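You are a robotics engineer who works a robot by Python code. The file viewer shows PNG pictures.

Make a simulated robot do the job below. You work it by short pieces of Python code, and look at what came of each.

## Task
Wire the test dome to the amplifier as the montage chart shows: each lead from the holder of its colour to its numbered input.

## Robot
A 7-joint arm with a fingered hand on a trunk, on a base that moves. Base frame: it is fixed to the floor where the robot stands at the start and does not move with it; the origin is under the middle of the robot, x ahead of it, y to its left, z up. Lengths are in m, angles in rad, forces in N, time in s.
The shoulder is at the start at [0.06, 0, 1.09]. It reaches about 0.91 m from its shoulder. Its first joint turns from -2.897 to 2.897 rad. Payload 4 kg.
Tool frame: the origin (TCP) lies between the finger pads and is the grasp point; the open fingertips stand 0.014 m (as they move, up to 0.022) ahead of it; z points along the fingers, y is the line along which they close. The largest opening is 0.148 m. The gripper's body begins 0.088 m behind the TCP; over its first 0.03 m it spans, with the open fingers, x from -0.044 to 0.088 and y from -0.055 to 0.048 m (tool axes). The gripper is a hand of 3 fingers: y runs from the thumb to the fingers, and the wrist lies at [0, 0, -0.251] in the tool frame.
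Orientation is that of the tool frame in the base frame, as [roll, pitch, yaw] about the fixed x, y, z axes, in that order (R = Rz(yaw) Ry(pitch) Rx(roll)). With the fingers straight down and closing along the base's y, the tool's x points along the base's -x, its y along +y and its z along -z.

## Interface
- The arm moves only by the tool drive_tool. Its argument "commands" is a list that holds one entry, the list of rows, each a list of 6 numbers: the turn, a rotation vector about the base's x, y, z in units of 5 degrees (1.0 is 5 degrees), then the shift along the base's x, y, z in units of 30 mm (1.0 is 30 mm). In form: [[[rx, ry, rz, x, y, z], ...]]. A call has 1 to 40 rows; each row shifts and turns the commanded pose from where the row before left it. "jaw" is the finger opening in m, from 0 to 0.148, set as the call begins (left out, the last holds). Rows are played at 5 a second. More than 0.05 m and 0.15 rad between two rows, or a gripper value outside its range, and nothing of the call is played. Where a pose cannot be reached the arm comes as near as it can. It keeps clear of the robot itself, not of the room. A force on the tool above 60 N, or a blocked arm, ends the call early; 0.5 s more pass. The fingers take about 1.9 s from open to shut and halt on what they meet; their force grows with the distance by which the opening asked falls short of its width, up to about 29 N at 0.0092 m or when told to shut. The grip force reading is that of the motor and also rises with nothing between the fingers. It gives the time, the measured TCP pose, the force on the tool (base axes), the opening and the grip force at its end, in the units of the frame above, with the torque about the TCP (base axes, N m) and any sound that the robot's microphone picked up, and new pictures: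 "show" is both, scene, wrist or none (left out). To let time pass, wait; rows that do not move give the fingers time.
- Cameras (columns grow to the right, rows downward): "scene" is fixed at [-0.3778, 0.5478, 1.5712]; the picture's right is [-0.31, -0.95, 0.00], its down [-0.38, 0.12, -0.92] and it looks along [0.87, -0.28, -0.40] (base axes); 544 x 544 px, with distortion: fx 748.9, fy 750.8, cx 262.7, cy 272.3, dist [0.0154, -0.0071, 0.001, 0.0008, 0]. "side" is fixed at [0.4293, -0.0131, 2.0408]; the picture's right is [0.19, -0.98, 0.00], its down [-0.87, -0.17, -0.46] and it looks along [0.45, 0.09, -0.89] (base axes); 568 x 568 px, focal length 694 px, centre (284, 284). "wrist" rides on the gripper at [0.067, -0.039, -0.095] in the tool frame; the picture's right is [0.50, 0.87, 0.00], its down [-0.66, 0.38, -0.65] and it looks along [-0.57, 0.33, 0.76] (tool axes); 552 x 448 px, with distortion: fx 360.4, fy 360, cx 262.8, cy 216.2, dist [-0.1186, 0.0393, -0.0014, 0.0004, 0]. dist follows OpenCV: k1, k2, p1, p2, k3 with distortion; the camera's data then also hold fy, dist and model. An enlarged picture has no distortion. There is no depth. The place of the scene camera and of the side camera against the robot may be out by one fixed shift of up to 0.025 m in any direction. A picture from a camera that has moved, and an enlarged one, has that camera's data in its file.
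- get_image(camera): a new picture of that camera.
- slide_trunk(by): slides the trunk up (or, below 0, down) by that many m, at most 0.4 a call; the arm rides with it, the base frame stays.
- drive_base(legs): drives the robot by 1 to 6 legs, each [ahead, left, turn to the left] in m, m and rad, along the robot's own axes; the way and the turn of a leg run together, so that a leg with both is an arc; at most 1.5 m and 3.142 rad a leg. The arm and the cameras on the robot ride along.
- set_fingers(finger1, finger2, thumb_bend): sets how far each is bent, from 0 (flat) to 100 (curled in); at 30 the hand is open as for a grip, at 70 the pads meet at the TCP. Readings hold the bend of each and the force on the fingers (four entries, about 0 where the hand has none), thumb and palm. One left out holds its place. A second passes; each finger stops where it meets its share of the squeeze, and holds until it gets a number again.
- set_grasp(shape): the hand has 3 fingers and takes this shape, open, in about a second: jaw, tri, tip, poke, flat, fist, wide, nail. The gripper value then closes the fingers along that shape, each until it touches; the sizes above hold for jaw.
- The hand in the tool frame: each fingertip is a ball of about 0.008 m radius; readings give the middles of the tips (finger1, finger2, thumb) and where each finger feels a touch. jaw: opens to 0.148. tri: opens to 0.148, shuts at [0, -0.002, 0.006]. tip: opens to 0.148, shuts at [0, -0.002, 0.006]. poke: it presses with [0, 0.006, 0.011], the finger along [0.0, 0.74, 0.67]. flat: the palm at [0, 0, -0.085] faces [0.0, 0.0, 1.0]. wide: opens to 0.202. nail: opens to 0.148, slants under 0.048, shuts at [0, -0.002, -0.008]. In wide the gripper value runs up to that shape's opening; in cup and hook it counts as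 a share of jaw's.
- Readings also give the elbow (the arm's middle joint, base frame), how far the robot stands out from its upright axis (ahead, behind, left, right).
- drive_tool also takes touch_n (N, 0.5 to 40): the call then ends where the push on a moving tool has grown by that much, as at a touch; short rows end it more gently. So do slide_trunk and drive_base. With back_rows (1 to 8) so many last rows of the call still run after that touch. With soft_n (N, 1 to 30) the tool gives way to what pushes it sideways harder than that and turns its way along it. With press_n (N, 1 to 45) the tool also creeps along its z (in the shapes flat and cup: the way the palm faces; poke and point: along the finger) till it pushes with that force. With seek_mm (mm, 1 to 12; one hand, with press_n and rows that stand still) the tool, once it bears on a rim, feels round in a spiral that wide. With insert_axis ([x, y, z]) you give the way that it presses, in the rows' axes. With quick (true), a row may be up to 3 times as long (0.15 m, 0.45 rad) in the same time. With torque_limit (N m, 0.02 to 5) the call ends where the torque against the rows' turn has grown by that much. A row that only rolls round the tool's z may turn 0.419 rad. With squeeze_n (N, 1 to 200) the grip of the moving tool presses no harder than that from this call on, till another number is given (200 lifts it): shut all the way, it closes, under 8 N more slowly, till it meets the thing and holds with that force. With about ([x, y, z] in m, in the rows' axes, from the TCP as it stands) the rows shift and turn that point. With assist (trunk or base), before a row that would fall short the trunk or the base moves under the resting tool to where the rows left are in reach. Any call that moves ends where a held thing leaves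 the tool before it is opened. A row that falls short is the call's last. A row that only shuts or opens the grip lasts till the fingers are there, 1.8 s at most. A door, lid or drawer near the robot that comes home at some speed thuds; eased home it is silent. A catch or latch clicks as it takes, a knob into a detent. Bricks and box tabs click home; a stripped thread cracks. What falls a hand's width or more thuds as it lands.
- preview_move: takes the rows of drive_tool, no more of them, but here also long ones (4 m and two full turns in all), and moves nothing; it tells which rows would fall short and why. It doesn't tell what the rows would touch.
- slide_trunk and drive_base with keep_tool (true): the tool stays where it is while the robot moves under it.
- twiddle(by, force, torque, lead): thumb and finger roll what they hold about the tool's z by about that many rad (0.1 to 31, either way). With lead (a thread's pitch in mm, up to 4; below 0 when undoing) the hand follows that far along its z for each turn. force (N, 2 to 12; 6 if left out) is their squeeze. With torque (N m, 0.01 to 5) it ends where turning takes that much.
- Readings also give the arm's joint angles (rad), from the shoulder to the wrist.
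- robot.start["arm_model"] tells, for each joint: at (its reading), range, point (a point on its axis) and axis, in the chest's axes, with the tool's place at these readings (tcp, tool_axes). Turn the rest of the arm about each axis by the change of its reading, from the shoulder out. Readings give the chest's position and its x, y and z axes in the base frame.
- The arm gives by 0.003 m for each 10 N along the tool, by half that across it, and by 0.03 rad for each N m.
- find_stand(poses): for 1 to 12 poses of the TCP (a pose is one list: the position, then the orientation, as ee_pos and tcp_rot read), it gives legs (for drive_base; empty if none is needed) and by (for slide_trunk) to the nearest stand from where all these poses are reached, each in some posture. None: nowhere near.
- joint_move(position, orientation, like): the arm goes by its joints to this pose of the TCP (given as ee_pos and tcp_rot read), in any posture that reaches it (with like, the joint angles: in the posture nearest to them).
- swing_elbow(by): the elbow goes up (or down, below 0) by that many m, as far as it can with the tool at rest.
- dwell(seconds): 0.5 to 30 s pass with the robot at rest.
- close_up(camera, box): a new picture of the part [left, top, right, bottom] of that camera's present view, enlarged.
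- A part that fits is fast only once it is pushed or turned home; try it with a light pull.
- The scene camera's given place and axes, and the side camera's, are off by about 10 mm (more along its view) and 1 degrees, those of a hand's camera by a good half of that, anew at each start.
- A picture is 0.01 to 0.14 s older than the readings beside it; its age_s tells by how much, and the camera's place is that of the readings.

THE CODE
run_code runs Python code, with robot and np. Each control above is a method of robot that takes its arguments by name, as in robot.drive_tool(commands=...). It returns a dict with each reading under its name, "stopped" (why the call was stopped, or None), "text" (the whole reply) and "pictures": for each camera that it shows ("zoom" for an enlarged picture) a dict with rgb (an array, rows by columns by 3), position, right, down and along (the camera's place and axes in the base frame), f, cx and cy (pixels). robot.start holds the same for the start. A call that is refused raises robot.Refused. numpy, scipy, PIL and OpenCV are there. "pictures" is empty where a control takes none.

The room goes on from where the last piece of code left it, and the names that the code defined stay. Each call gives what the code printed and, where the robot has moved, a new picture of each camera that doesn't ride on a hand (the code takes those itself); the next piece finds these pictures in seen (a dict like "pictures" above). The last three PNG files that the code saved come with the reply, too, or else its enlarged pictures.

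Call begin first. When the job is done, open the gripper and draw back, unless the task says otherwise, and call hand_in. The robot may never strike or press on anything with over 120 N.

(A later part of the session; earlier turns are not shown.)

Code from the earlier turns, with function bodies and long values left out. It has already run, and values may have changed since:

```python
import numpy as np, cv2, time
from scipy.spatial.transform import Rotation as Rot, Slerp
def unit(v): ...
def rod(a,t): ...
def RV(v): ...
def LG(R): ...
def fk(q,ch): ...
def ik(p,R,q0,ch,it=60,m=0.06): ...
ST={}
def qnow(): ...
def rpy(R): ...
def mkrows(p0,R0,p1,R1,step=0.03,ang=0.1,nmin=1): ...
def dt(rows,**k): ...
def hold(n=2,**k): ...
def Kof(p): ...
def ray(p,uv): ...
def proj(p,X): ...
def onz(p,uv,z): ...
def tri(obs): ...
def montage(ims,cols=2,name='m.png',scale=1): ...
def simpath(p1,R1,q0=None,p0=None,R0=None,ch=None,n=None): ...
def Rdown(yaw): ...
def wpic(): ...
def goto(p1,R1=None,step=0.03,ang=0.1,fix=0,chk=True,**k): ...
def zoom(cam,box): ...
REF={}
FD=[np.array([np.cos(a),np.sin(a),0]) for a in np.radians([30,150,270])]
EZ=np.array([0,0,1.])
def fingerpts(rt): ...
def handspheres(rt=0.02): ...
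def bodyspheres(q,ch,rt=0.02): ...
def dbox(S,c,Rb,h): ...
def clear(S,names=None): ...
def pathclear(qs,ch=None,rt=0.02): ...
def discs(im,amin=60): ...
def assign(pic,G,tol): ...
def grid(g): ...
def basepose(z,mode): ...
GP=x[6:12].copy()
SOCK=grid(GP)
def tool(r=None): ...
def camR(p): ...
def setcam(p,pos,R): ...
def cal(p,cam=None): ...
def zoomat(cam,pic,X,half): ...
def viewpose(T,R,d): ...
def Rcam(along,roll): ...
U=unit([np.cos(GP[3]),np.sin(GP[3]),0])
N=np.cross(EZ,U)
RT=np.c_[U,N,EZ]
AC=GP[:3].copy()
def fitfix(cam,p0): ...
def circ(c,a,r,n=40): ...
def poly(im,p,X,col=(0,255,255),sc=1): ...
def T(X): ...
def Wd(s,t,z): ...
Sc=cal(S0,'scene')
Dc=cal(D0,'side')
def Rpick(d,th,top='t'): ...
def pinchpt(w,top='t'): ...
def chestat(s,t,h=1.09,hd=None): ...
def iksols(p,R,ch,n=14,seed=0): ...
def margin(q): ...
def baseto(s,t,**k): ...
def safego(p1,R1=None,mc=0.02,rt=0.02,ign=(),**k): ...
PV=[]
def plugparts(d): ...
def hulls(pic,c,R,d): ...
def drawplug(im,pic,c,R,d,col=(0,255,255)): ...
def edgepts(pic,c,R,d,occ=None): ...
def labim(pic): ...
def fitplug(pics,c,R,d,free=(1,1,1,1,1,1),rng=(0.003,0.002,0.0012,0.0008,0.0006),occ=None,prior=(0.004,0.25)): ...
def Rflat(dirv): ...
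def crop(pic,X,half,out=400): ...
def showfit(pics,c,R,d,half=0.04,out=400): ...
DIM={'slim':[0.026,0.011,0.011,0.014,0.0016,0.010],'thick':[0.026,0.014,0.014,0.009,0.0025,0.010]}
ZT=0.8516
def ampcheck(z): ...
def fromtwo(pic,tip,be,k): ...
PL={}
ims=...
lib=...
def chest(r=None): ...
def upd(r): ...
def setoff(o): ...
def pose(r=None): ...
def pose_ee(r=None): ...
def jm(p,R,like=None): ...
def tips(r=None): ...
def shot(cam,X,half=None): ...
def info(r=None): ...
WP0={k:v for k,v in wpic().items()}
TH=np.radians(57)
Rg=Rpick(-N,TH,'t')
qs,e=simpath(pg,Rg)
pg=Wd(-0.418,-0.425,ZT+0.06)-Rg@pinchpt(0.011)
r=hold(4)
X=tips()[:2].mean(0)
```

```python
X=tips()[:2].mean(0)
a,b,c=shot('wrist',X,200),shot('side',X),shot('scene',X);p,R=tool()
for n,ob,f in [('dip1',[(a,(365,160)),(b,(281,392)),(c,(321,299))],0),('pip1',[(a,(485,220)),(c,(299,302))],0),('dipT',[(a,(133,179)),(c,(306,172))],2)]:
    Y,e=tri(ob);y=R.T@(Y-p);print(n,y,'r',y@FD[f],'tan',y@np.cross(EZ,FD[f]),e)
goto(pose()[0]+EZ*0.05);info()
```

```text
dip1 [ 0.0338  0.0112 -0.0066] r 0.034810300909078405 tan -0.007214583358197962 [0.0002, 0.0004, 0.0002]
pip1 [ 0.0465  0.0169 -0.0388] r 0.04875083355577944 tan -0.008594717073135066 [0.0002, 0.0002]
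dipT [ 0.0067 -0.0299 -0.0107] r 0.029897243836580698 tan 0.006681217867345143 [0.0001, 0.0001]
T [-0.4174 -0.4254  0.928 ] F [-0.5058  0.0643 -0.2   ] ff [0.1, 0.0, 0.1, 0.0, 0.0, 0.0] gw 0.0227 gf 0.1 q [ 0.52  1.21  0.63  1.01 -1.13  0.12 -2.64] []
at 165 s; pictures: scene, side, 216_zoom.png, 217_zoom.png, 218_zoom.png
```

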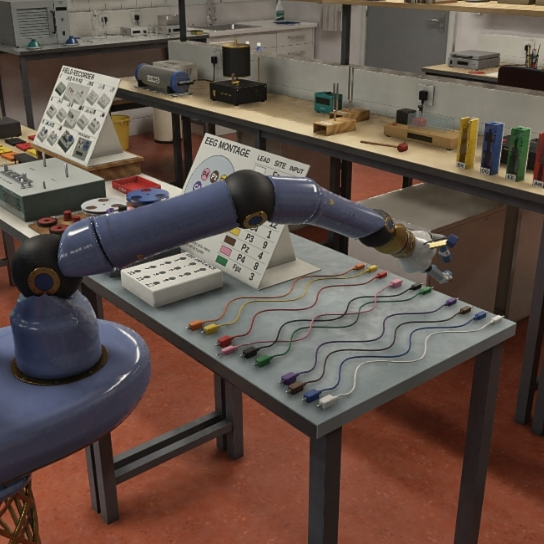

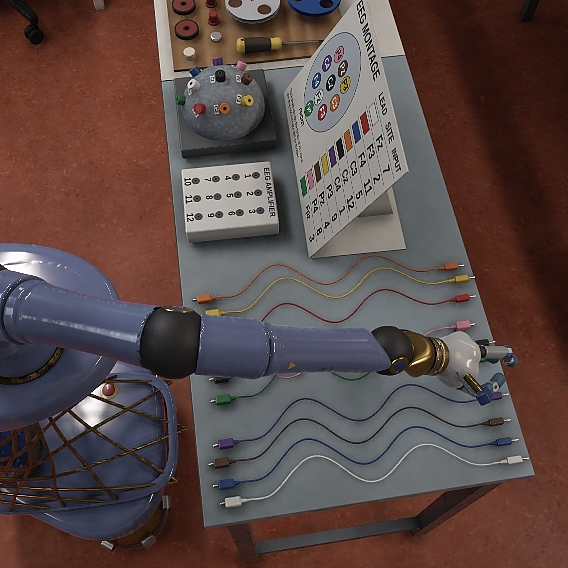

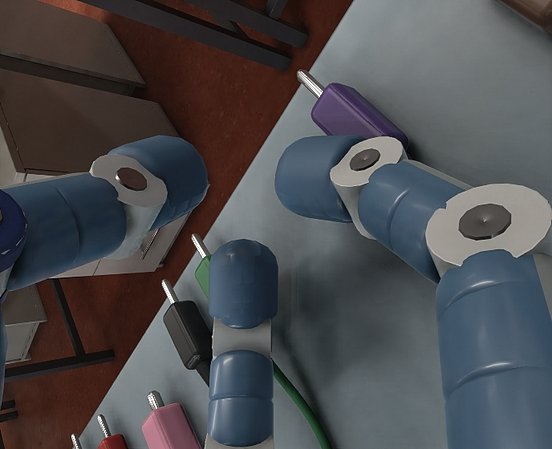

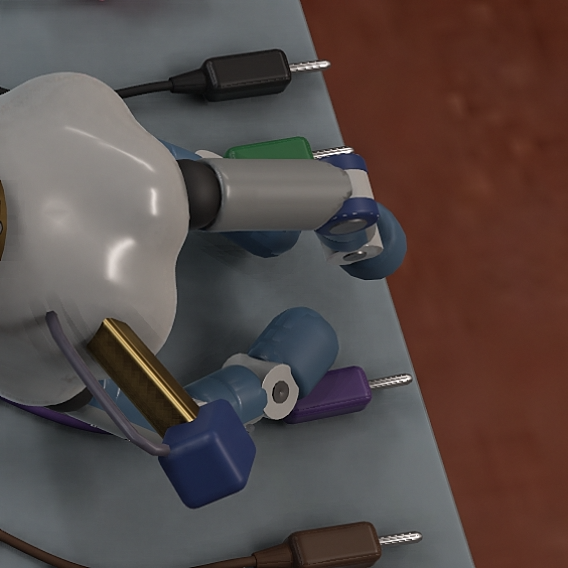

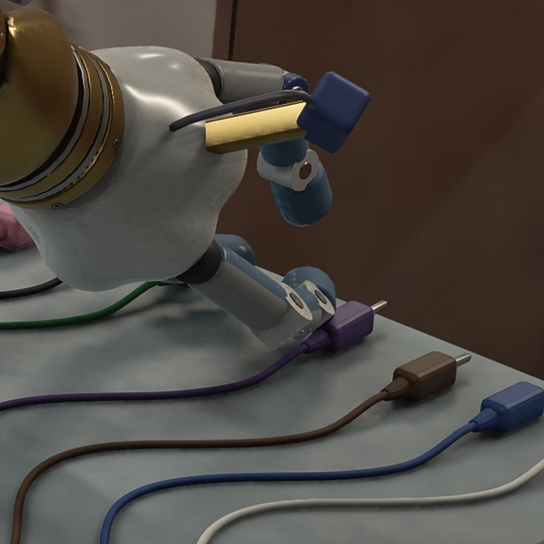

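```python
lib=r'''
def fingerpts(rt):
    t=np.clip((rt-0.0186)/(0.082-0.0186),-0.3,1)
    return np.array([[rt,0.006],[rt+0.0135*(1-t)-0.002*t,-0.0085-0.005*t],[0.046+0.021*t,-0.039-0.003*t],[0.037,-0.085]])
def handspheres(rt=0.02):
    S=[]
    for d,r_ in zip(FD,np.ones(3)*rt):
        J=fingerpts(r_)
        for a,b,n in [(0,1,4),(1,2,6),(2,3,7)]:
            for s in np.arange(n)/n:
                j=J[a]*(1-s)+J[b]*s;S.append([*(d*j[0]+EZ*j[1]),0.009 if a==2 else 0.008])
        S.append([*(d*0.03+EZ*-0.098),0.017])
    S+=[[0,0,-0.12,0.043],[0,0,-0.15,0.036],[0,0,-0.18,0.036],[0,0,-0.21,0.042],[0,0,-0.251,0.052],[0.072,-0.042,-0.104,0.022],[0.05,-0.03,-0.115,0.015]]
    return np.array(S)
def handw(p,R,rt): 
    H=handspheres(rt);return np.c_[H[:,:3]@R.T+p,H[:,3]]
def occl(r=None):
    r=r or ST['r'];p,R=tool(r);H=handw(p+R@ST.get('dl',np.zeros(3)),R,np.linalg.norm(np.array(r['fingertips'])[:,:2],axis=1));H[:,3]+=0.001;return H
def plugclear(S,c,R,d):
    return min(dbox(S,c,R,np.array(d[:3])/2).min(),dbox(S,c-R[:,0]*0.018,R,np.array([0.005,0.003,0.003])).min())
def grasppose(c,Rp,k,th=56,yo=0,top='t',x=-0.005,h=0.009):
    R=Rpick(rod(EZ,np.radians(yo))@Rp[:,0],np.radians(th),top)
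    g=c+Rp[:,0]*x;g[2]=ZT+h
    return g-R@(pinchpt(DIM[k][1],top)+ST.get('dl',np.zeros(3))),R
def plancheck(key,p,R,rt):
    S=handw(p,R,rt)
    return {k:round(v,4) for k in PL if k!=key for v in [plugclear(S,*PL[k],DIM[k[1]])] if v<0.01},{k:round(v,4) for k,v in clear(S).items() if v<0.03}
'''
open('lib4.py','a').write(lib);exec(lib)
key=('orange','slim');c,Rp=PL[key];print(RT.T@Rp[:,0])
for yo in [0,5,10,15]:
    p,R=grasppose(c,Rp,'slim',yo=yo);print(yo,plancheck(key,p,R,0.019))
pg,Rg=grasppose(c,Rp,'slim',yo=10)
safego(pg+EZ*0.03-Rp[:,0]*0.01,Rg,mc=0.012,fix=1);hold();info()
w=shot('wrist',c,130);s_=shot('side',c)
c1,R1,q=fitplug([w],c,Rp,DIM['slim'],free=(1,1,0,0,0,1),rng=(0.002,0.001,0.0008,0.0006),occ=occl());print(T(c),T(c1),q)
im=w['rgb'].copy();drawplug(im,w,c1,R1,DIM['slim'])
for t_ in tips():
    u=proj(w,t_)[0];cv2.circle(im,tuple(np.round(u).astype(int)),int(0.008*w['f']/((t_-w['position'])@w['along'])),(255,255,0),1)
montage([im,s_])
```

```text
[ 0.0602 -0.9982  0.    ]
0 ({('yellow', 'slim'): np.float64(-0.0032)}, {'table': 0.0012, 'chart': 0.0171, 'chartfoot': 0.0203})
5 ({('yellow', 'slim'): np.float64(-0.0046)}, {'table': 0.0012, 'chartfoot': 0.0206})
10 ({('yellow', 'slim'): np.float64(-0.0058)}, {'table': 0.0012, 'chartfoot': 0.0222})
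15 ({('yellow', 'slim'): np.float64(-0.007)}, {'table': 0.0012, 'chartfoot': 0.0249})
T [-0.1901 -0.3988  0.9025] F [-0.231  -0.0912  0.03  ] ff [0.1, 0.0, 0.0, 0.0, 0.0, 0.0] gw 0.0228 gf 0.0 q [-0.04  1.05  0.04  1.24 -0.82 -0.17 -2.45] []
numpy/_core/fromnumeric.py:3860: RuntimeWarning: Mean of empty slice.
  return _methods._mean(a, axis=axis, dtype=dtype,
numpy/_core/_methods.py:144: RuntimeWarning: invalid value encountered in scalar divide
  ret = ret.dtype.type(ret / rcount)
[-0.1882 -0.4136  0.8571] [-0.1882 -0.4136  0.8571] nan
at 168 s; pictures: scene, side, m.png
```

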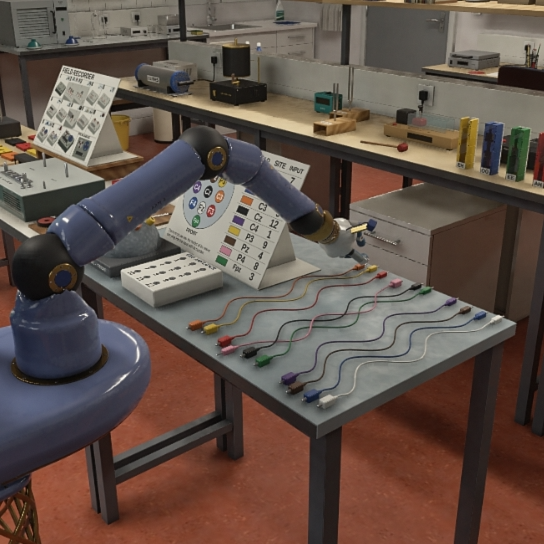

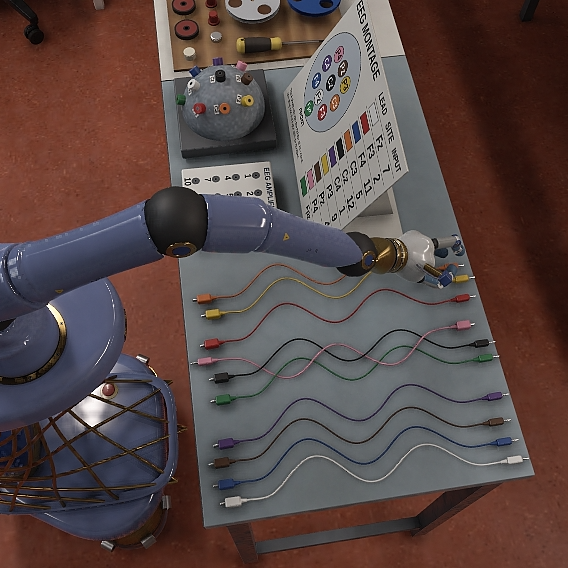

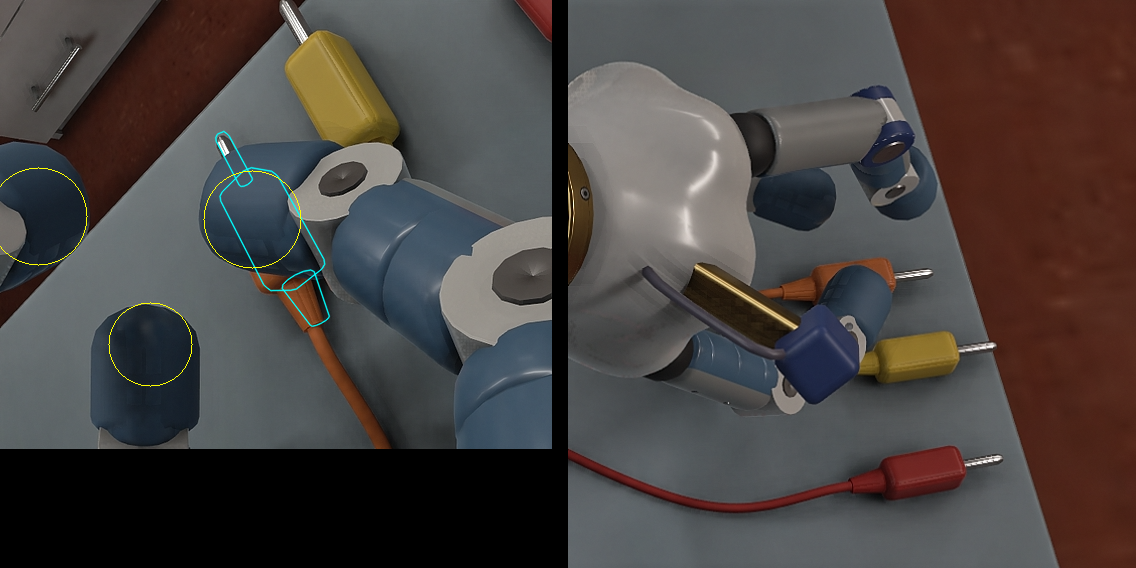

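```python
ST['dl']=np.array([0.0,0.001,0.0005])
hold(3,jaw=0.006);print(ST['r']['fingertips'])
g=c+Rp[:,0]*0.0;g[2]=ZT+0.011+0.008+0.008
ft=np.array(ST['r']['fingertips'])[:2].mean(0)
p1=g-Rg@(ft+ST['dl'])
goto(p1,Rg,fix=1);hold(3);info()
r=dt(mkrows(p1,Rg,p1-EZ*0.014,Rg,step=0.001),touch_n=1.5);info();print(r.get('touch'))
r=hold(3);info();print(r.get('touch'),r['fingertips'],T(tips()[0]),T(tips()[1]))
montage([shot('wrist',c,130),shot('side',c),shot('scene',c)],3)
```

```text
[[0.0092, 0.0057, 0.0048], [-0.009, 0.0048, 0.0058], [0.0, -0.0102, 0.0051]]
T [-0.1894 -0.413   0.8881] F [-0.2814  0.0101 -0.18  ] ff [0.1, 0.0, 0.0, 0.0, 0.1, 0.0] gw 0.0065 gf 0.1 q [ 0.02  1.13  0.16  1.13 -0.93 -0.1  -2.44] []
STOP: stopped in row 15: the force on the tool changed by as much as was asked; the commanded pose now lies on the row's line, as far along as the tool got
T [-0.1882 -0.4133  0.8777] F [-0.063   0.1266  1.6   ] ff [0.8, 0.5, 0.0, 0.0, 0.0, 0.0] gw 0.0061 gf 0.0 q [-0.01  1.15  0.1   1.12 -0.89 -0.13 -2.44] []
[[0.0056, 0.0079, 0.0151], [-0.0065, 0.0084, 0.0142], None]
T [-0.1882 -0.4133  0.8776] F [0.0926 0.433  1.56  ] ff [0.0, 1.2, 0.1, 0.0, 0.0, 0.0] gw 0.0065 gf 0.1 q [-0.01  1.15  0.1   1.12 -0.89 -0.13 -2.43] []
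[None, [-0.0063, 0.0092, 0.0137], None] [[0.0103, 0.0048, 0.006], [-0.009, 0.0048, 0.0058], [0.0, -0.0102, 0.0051]] [-0.1977 -0.4179  0.8702] [-0.1789 -0.4133  0.8704]
at 175 s; pictures: scene, side, m.png
```

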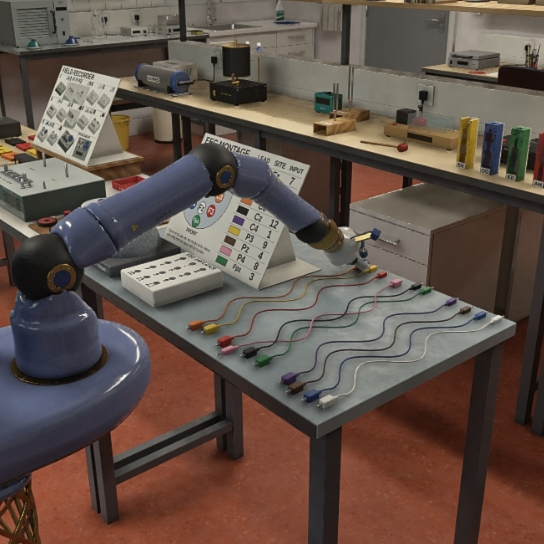

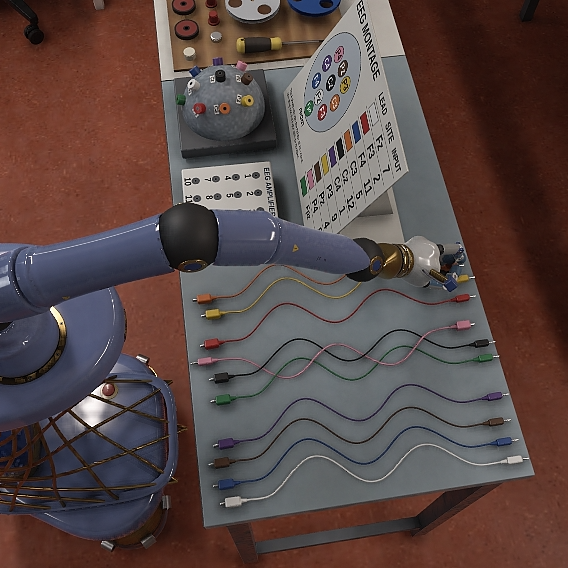

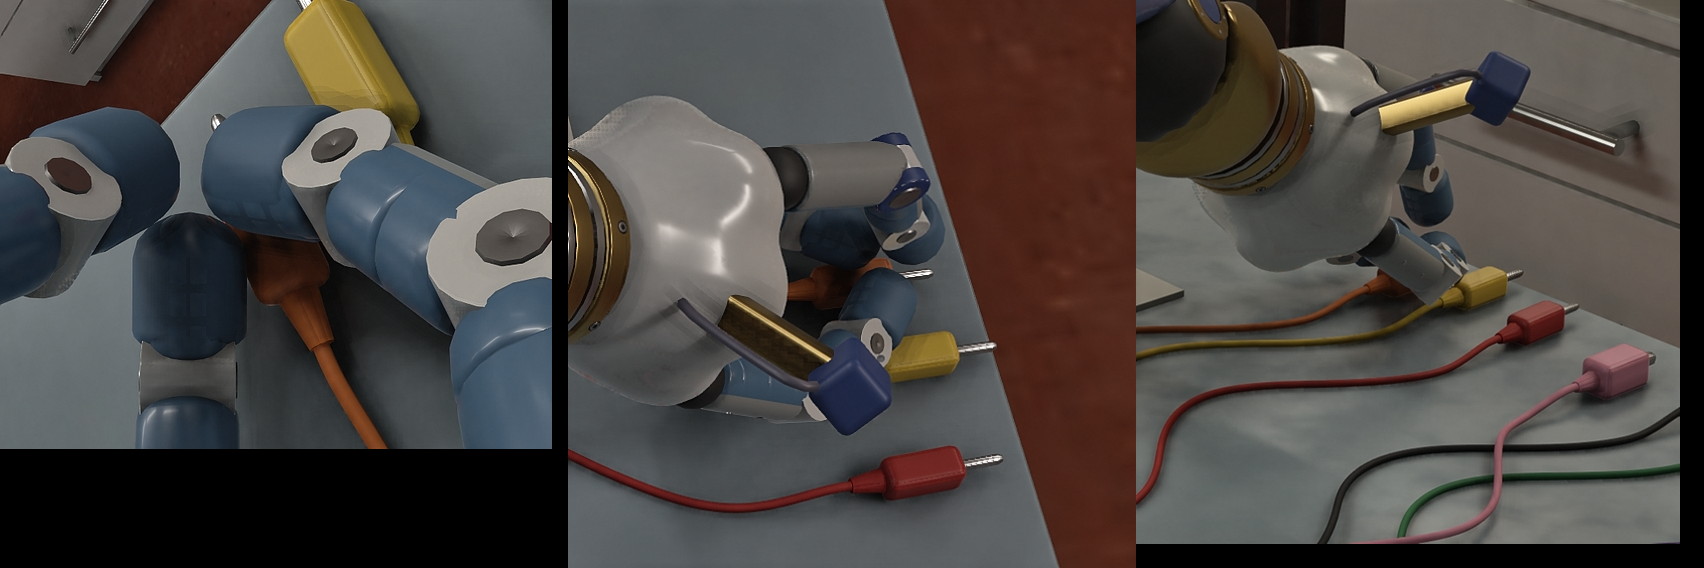

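```python
p,R=pose()
r=dt(mkrows(p,R,p-Rp[:,0]*0.022-EZ*0.0005,R,step=0.002));info();print(r.get('touch'))
goto(pose()[0]+EZ*0.03-Rp[:,0]*0.035,Rg,jaw=0.024);hold();info()
c2=c-Rp[:,0]*0.02
w=shot('wrist',c2,130);s_=shot('side',c2);sc_=shot('scene',c2)
ims=[]
for pic in [w,s_,sc_]:
    im=pic['rgb'].copy();drawplug(im,pic,c2,Rp,DIM['slim']);ims.append(im)
montage(ims,3)
```

```text
T [-0.1907 -0.3911  0.877 ] F [-0.126   0.2532 -0.2   ] ff [0.1, 0.0, 0.0, 0.1, 0.1, 0.0] gw 0.0065 gf 0.0 q [-0.09  1.08 -0.05  1.26 -0.75 -0.24 -2.46] []
None
T [-0.1907 -0.3554  0.9065] F [-0.0087  0.3827 -0.02  ] ff [0.0, 0.0, 0.1, 0.1, 0.1, 0.1] gw 0.0237 gf 0.0 q [-0.15  0.94 -0.14  1.48 -0.67 -0.32 -2.5 ] []
at 180 s; pictures: scene, side, m.png
```

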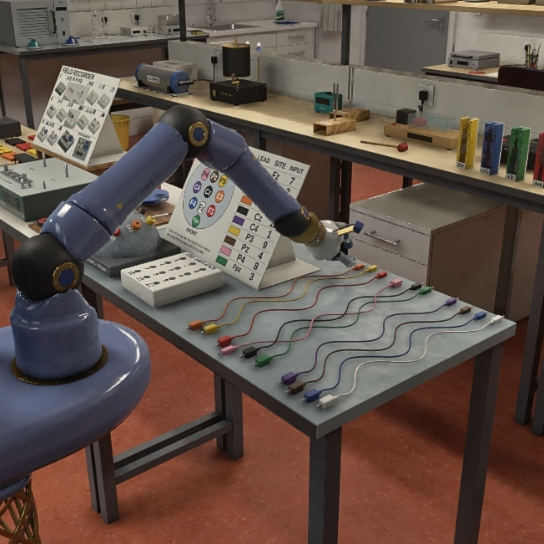

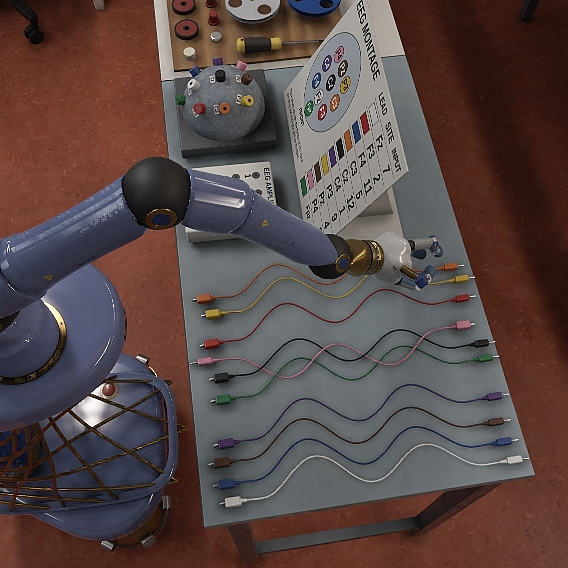

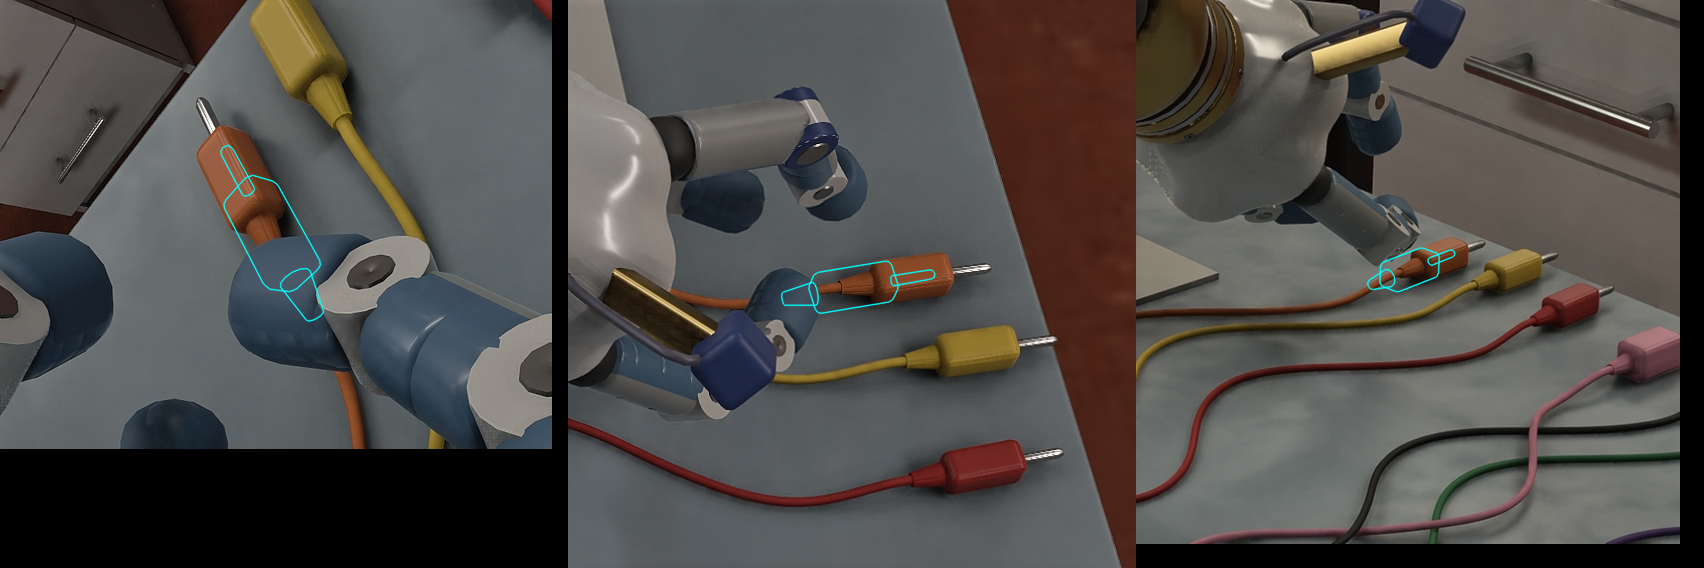

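```python
c,Rp,q=fitplug([w,s_,sc_],c-Rp[:,0]*0.0015,Rp,DIM['slim'],free=(1,1,0,0,0,1),rng=(0.002,0.001,0.0008,0.0006),occ=occl());print(T(c),q);PL[key]=(c,Rp)
def touchw(r=None):
    r=r or ST['r'];p,R=tool(r)
    return [None if t is None else T(R@np.array(t)+p).round(4) for t in (r.get('touch') or [])]
def descend(d,n=1.5,dirv=-EZ,step=0.001,**k):
    p,R=pose();r=upd(robot.drive_tool(commands=[mkrows(p,R,p+dirv*d,R,step=step)[:40]],touch_n=n,**k));return r
p=pose()[0];goto(Wd(-0.19,-0.375,0.882),Rg,fix=1);hold(3);info()
r=descend(0.016,2.5);info();print(r['stopped'],r.get('touch'),touchw(),[T(t) for t in tips()])
r=hold(3);info();print(r.get('touch'),touchw(),[T(t) for t in tips()])
montage([shot('wrist',c,160),shot('scene',c)],3)
goto(pose()[0]+EZ*0.015,Rg)
```

```text
[-0.1884 -0.412   0.8571] 0.6604938271604939
T [-0.1897 -0.3754  0.8818] F [0.0075 0.5882 0.23  ] ff [0.0, 0.1, 0.1, 0.0, 0.1, 0.1] gw 0.0238 gf 0.1 q [-0.13  1.03 -0.11  1.36 -0.7  -0.3  -2.47] []
T [-0.1916 -0.3744  0.8692] F [0.0325 0.411  2.1   ] ff [0.2, 0.9, 0.0, 0.1, 0.0, 0.0] gw 0.0233 gf 0.1 q [-0.14  1.06 -0.14  1.35 -0.68 -0.32 -2.48] []
stopped in row 16: the force on the tool changed by as much as was asked; the commanded pose now lies on the row's line, as far along as the tool got [None, [-0.0199, 0.0164, 0.0115], None] [None, array([-0.1722, -0.37  ,  0.8492]), None] [array([-0.2075, -0.378 ,  0.8581]), array([-0.175 , -0.3706,  0.8587]), array([-0.1882, -0.3896,  0.8814])]
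T [-0.1913 -0.3747  0.8706] F [ 0.071  -0.8571  1.83  ] ff [0.4, 1.0, 0.0, 0.0, 0.0, 0.0] gw 0.0249 gf 0.1 q [-0.14  1.06 -0.14  1.35 -0.68 -0.32 -2.48] []
[[0.0201, 0.0182, 0.0105], [-0.021, 0.0175, 0.0107], None] [array([-0.2112, -0.3781,  0.8497]), array([-0.1711, -0.3689,  0.8501]), None] [array([-0.2076, -0.378 ,  0.8588]), array([-0.1748, -0.3701,  0.8585]), array([-0.1879, -0.3899,  0.8828])]
at 187 s; pictures: scene, side, m.png
```

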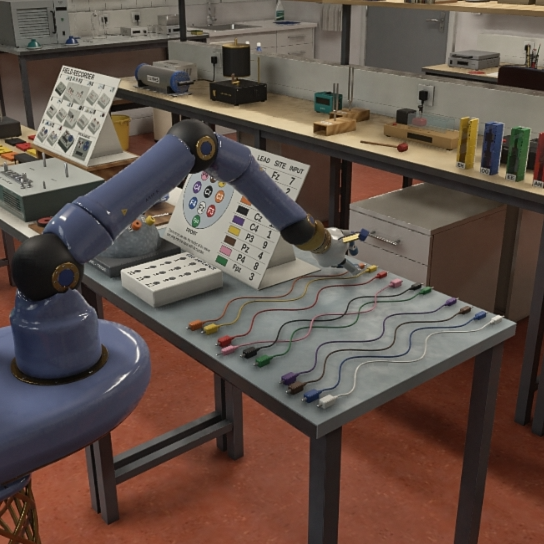

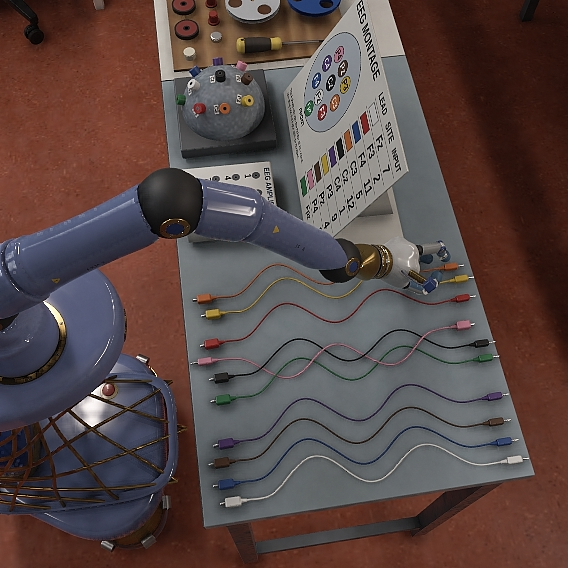

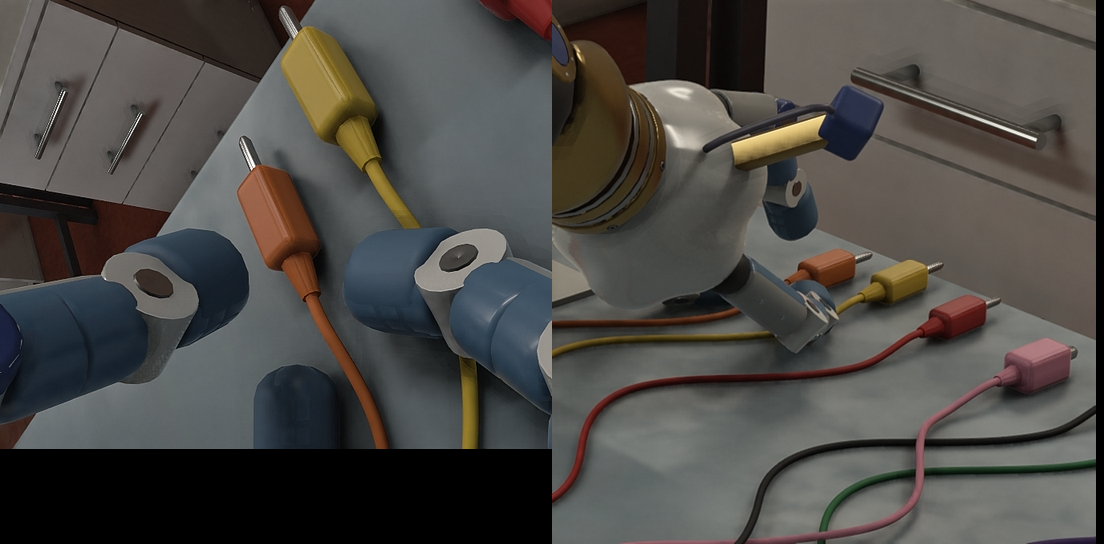

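```python
ST['dl']=np.zeros(3)
pg,Rg=grasppose(c,Rp,'slim',yo=5,x=-0.007,h=0.007)
pg=pg+EZ*0.0015
goto(pg+EZ*0.012,Rg,fix=2);hold(3);info();print(T(pg))
r=descend(0.016,1.5);r=hold(3);info();print(r.get('touch'),touchw(),[T(t) for t in tips()])
montage([shot('wrist',c,130),shot('side',c),shot('scene',c)],3)
```

```text
T [-0.1895 -0.404   0.8832] F [ 0.4962 -0.1243 -0.12  ] ff [0.1, 0.0, 0.0, 0.1, 0.0, 0.1] gw 0.0231 gf 0.1 q [-0.24  1.11 -0.23  1.2  -0.54 -0.17 -2.42] []
[-0.1886 -0.4043  0.8699]
T [-0.1877 -0.4042  0.8717] F [-0.2659 -0.1323  1.15  ] ff [0.7, 0.1, 0.0, 0.0, 0.1, 0.0] gw 0.0227 gf 0.1 q [-0.26  1.14 -0.26  1.19 -0.52 -0.19 -2.42] []
[[0.0269, 0.0158, 0.0064], None, None] [array([-0.215 , -0.4035,  0.8552]), None, None] [array([-0.2046, -0.4051,  0.8603]), array([-0.1713, -0.4021,  0.8601]), array([-0.1863, -0.4196,  0.8839])]
at 194 s; pictures: scene, side, m.png
```

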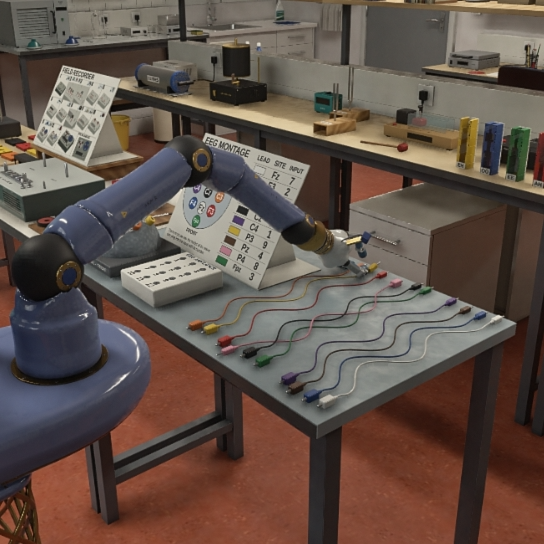

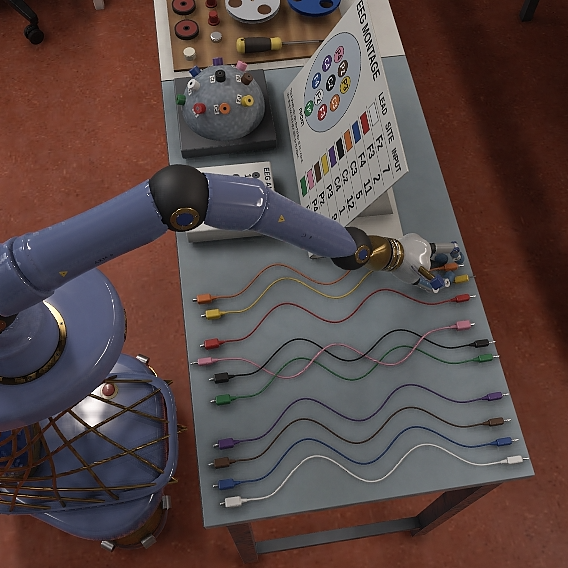

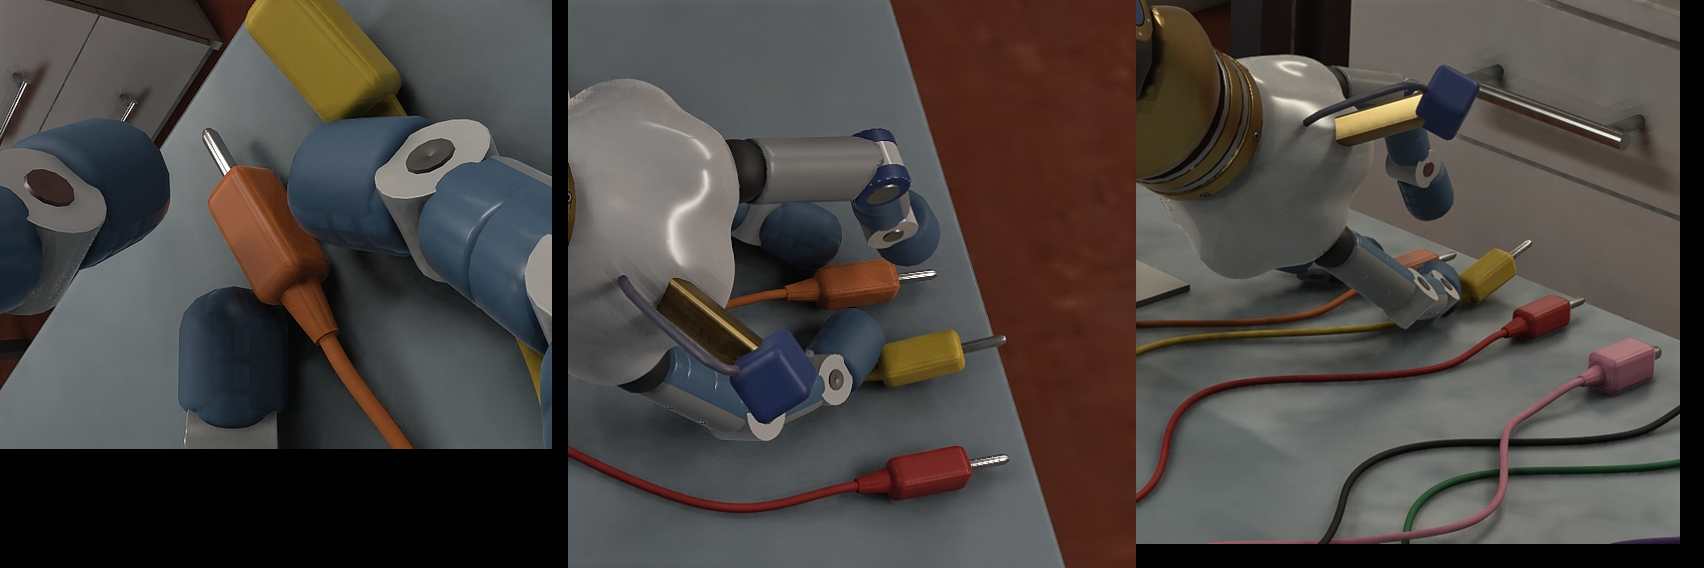

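```python
r=hold(3,jaw=0.018);info();print([T(t) for t in tips()],touchw())
r=descend(0.003,1.5);r=hold(2);info();print([T(t) for t in tips()],touchw())
r=hold(6,jaw=0.0,squeeze_n=12);info();print(r['fingertips'],r['bend'],r.get('touch'),[T(t) for t in tips()],touchw())
montage([shot('wrist',c,130),shot('side',c),shot('scene',c)],3)
```

```text
T [-0.1872 -0.4047  0.8726] F [-0.0475 -0.0473  0.67  ] ff [1.1, 0.0, 0.0, 0.0, 0.0, 0.0] gw 0.0174 gf 0.0 q [-0.26  1.14 -0.26  1.19 -0.52 -0.19 -2.42] []
[array([-0.2033, -0.4066,  0.8602]), array([-0.1727, -0.4038,  0.8621]), array([-0.1863, -0.4186,  0.8832])] [array([-0.2126, -0.4047,  0.8554]), None, None]
T [-0.1886 -0.4043  0.8696] F [-0.0156  0.0791  0.61  ] ff [0.4, 0.0, 0.0, 0.0, 0.0, 0.0] gw 0.0173 gf 0.1 q [-0.25  1.14 -0.26  1.19 -0.52 -0.19 -2.41] []
[array([-0.2036, -0.4053,  0.8587]), array([-0.1752, -0.4029,  0.8589]), array([-0.1877, -0.4182,  0.8801])] [array([-0.2139, -0.4033,  0.8551]), None, None]
T [-0.1885 -0.4044  0.8697] F [ 0.0156 -0.1107  0.43  ] ff [10.6, 10.6, 0.1, 0.0, 10.3, 0.1] gw 0.0005 gf 11.9 q [-0.25  1.14 -0.26  1.19 -0.52 -0.19 -2.41] []
[[0.0115, 0.0056, 0.0056], [-0.0118, 0.0059, 0.005], [0.0004, -0.0009, 0.0049]] [68.0, 68.0, 70.0] [[0.0055, 0.0045, 0.0062], [-0.006, 0.005, 0.0048], [-0.0002, 0.0025, 0.0069]] [array([-0.1998, -0.4071,  0.862 ]), array([-0.1767, -0.404 ,  0.8619]), array([-0.1884, -0.409 ,  0.8677])] [array([-0.1937, -0.4076,  0.8625]), array([-0.1824, -0.4049,  0.8628]), array([-0.1878, -0.4087,  0.8638])]
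at 199 s; pictures: scene, side, m.png
```

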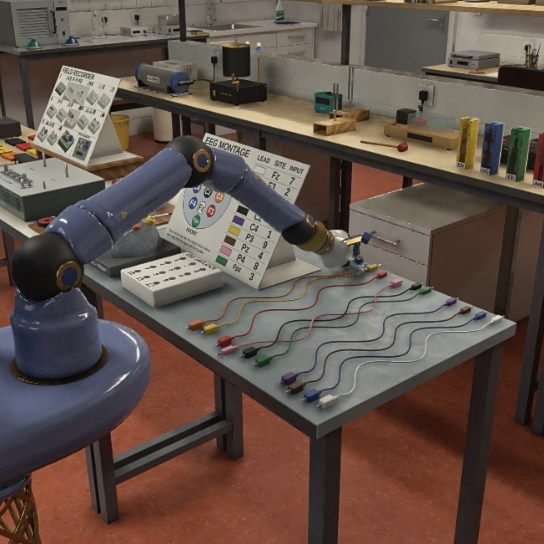

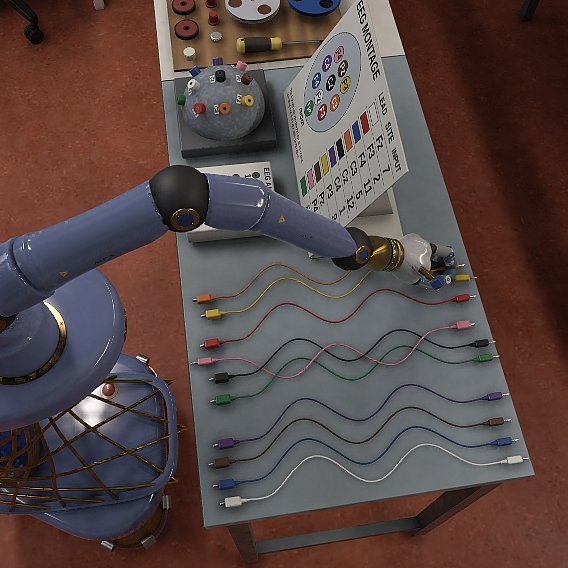

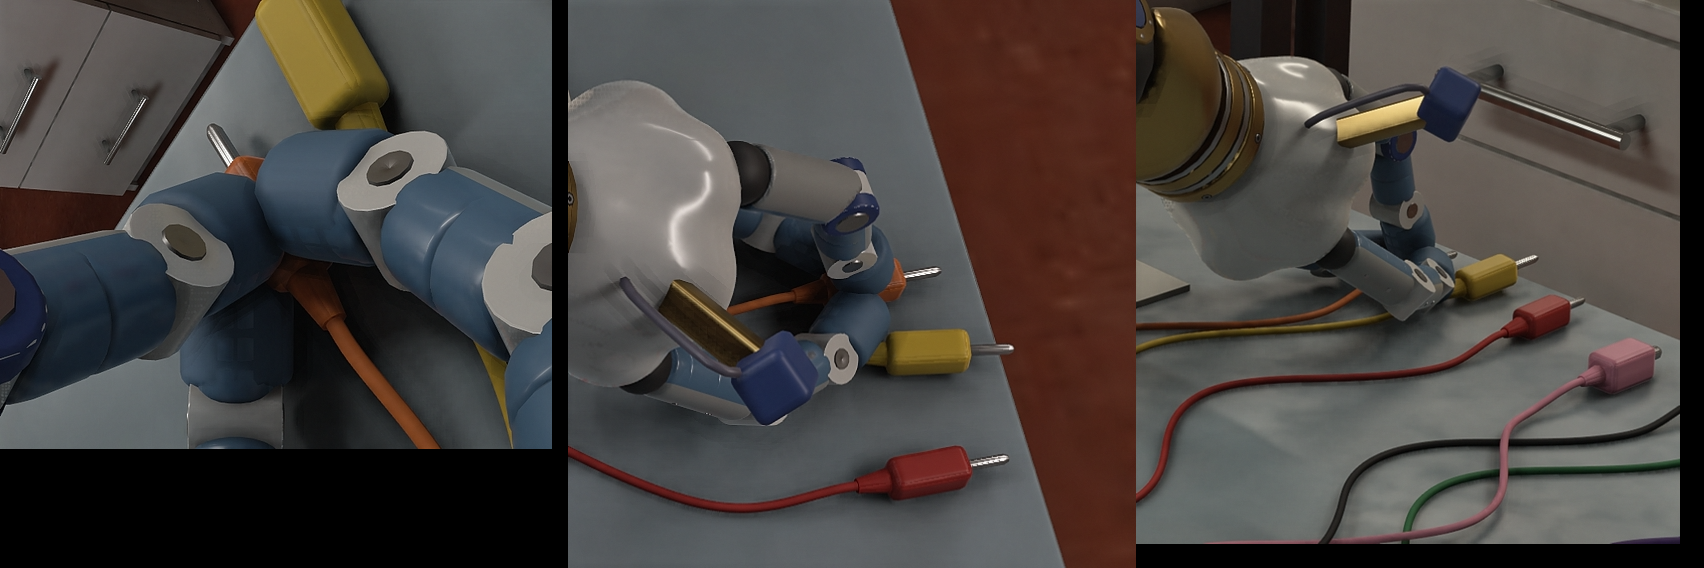

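```python
p,R=pose();goto(p+EZ*0.02,R,step=0.004);info()
goto(p+EZ*0.08+N*0.04-U*0.03,R,step=0.015);r=hold(2);info();print(r['fingertips'],r.get('touch'))
X=tips().mean(0)
montage([shot('wrist',X,130),shot('side',X),shot('scene',X)],3)
```

```text
T [-0.1887 -0.4052  0.8903] F [-0.2844  0.0955  0.4   ] ff [10.7, 10.6, 0.0, 0.0, 9.9, 0.0] gw 0.0004 gf 12.7 q [-0.23  1.1  -0.22  1.2  -0.56 -0.16 -2.41] []
T [-0.2171 -0.3641  0.9482] F [ 0.0353  0.2624 -0.24  ] ff [10.6, 10.6, 0.0, 0.0, 9.6, 0.1] gw 0.0004 gf 12.3 q [-0.2   0.87 -0.21  1.47 -0.63 -0.21 -2.41] []
[[0.0115, 0.0056, 0.0056], [-0.0118, 0.0059, 0.005], [0.0003, -0.0002, 0.0056]] [[0.0064, 0.0054, 0.0059], [-0.0061, 0.0046, 0.0043], [-0.0009, 0.0044, 0.0058]]
at 203 s; pictures: scene, side, m.png
```

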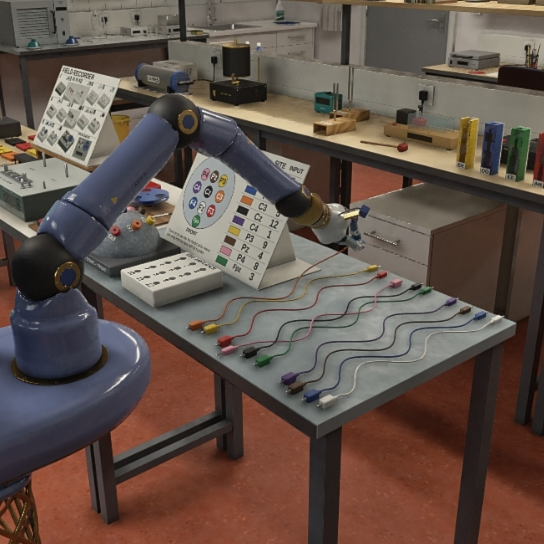

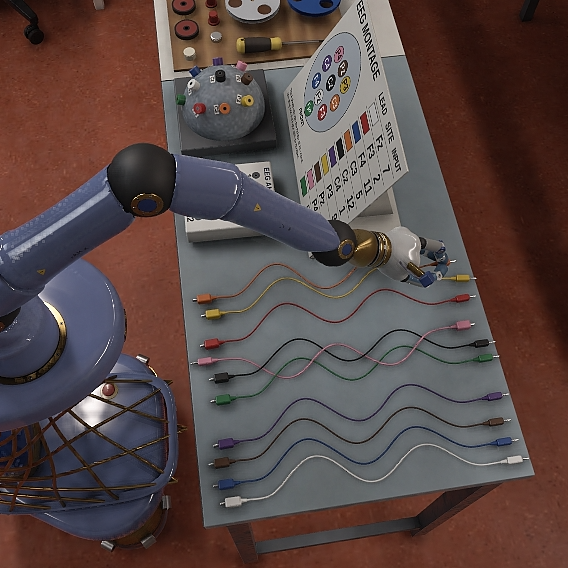

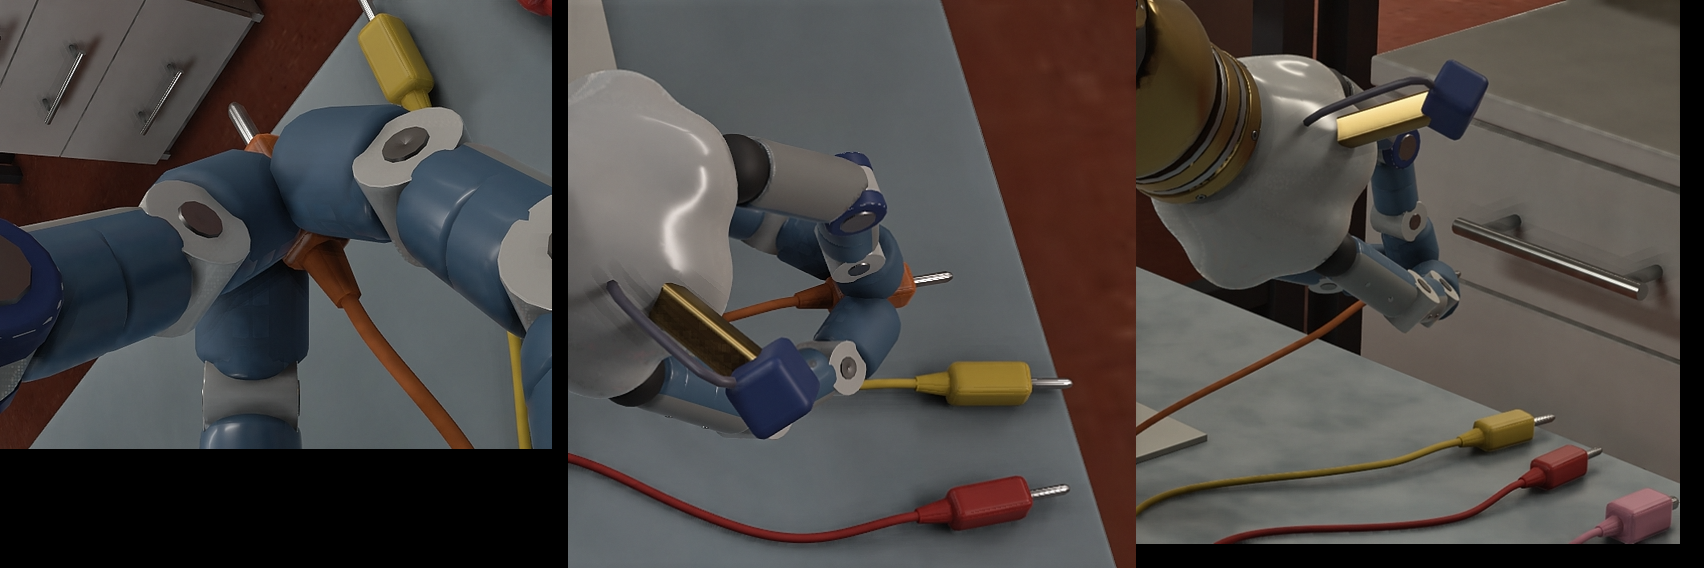

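```python
p,R=pose()
# first guess of the plug in the tool frame, from the grasp pose
Rg_=Rg;pg_=Wd(-0.1885,-0.4044,0.8697)
HC=Rg_.T@(c+EZ*0.001-pg_);HR=Rg_.T@Rp
pics=[shot('wrist',X,130),shot('side',X)]
c1,R1,q=fitplug(pics,p+R@HC,R@HR,DIM['slim'],occ=occl());print(q,HC,HR[:,0]);HC1=R.T@(c1-p);HR1=R.T@R1;print(HC1,HR1[:,0])
ims=showfit(pics,c1,R1,DIM['slim'],0.035)
def Rins(ax,lean,HRx):
    # tool rotation that puts the pin along -ax, hand leaning toward 'lean'
    a=HRx[:,0];b=unit(-EZ-a*(-EZ@a));A=-unit(ax);B=unit(lean-A*(lean@A))
    return np.c_[A,B,np.cross(A,B)]@np.c_[a,b,np.cross(a,b)].T
R2=Rins(EZ,-N,HR1)
safego(Wd(-0.22,-0.2,1.0),RV(LG(R2@R.T)*0.4)@R);safego(Wd(-0.17,-0.02,0.99),R2);r=hold(3);info()
p,R=pose();X=p+R@HC1
pics=[shot('wrist',X,130),shot('side',X),shot('scene',X)]
ims+=showfit(pics,X,R@HR1,DIM['slim'],0.035)
montage(ims,3)
```

```text
1.0 [0.0007 0.0054 0.0127] [ 0.0872 -0.5571  0.8259]
[0.0008 0.0047 0.0136] [-0.0008 -0.4353  0.9003]
T [-0.1716 -0.0204  0.9892] F [-0.2148  0.1143  0.19  ] ff [11.3, 10.7, 0.1, 0.1, 9.2, 0.1] gw 0.0006 gf 12.2 q [ 0.25  0.72  0.7   1.48 -0.26  1.52 -2.66] []
at 208 s; pictures: scene, side, m.png
```

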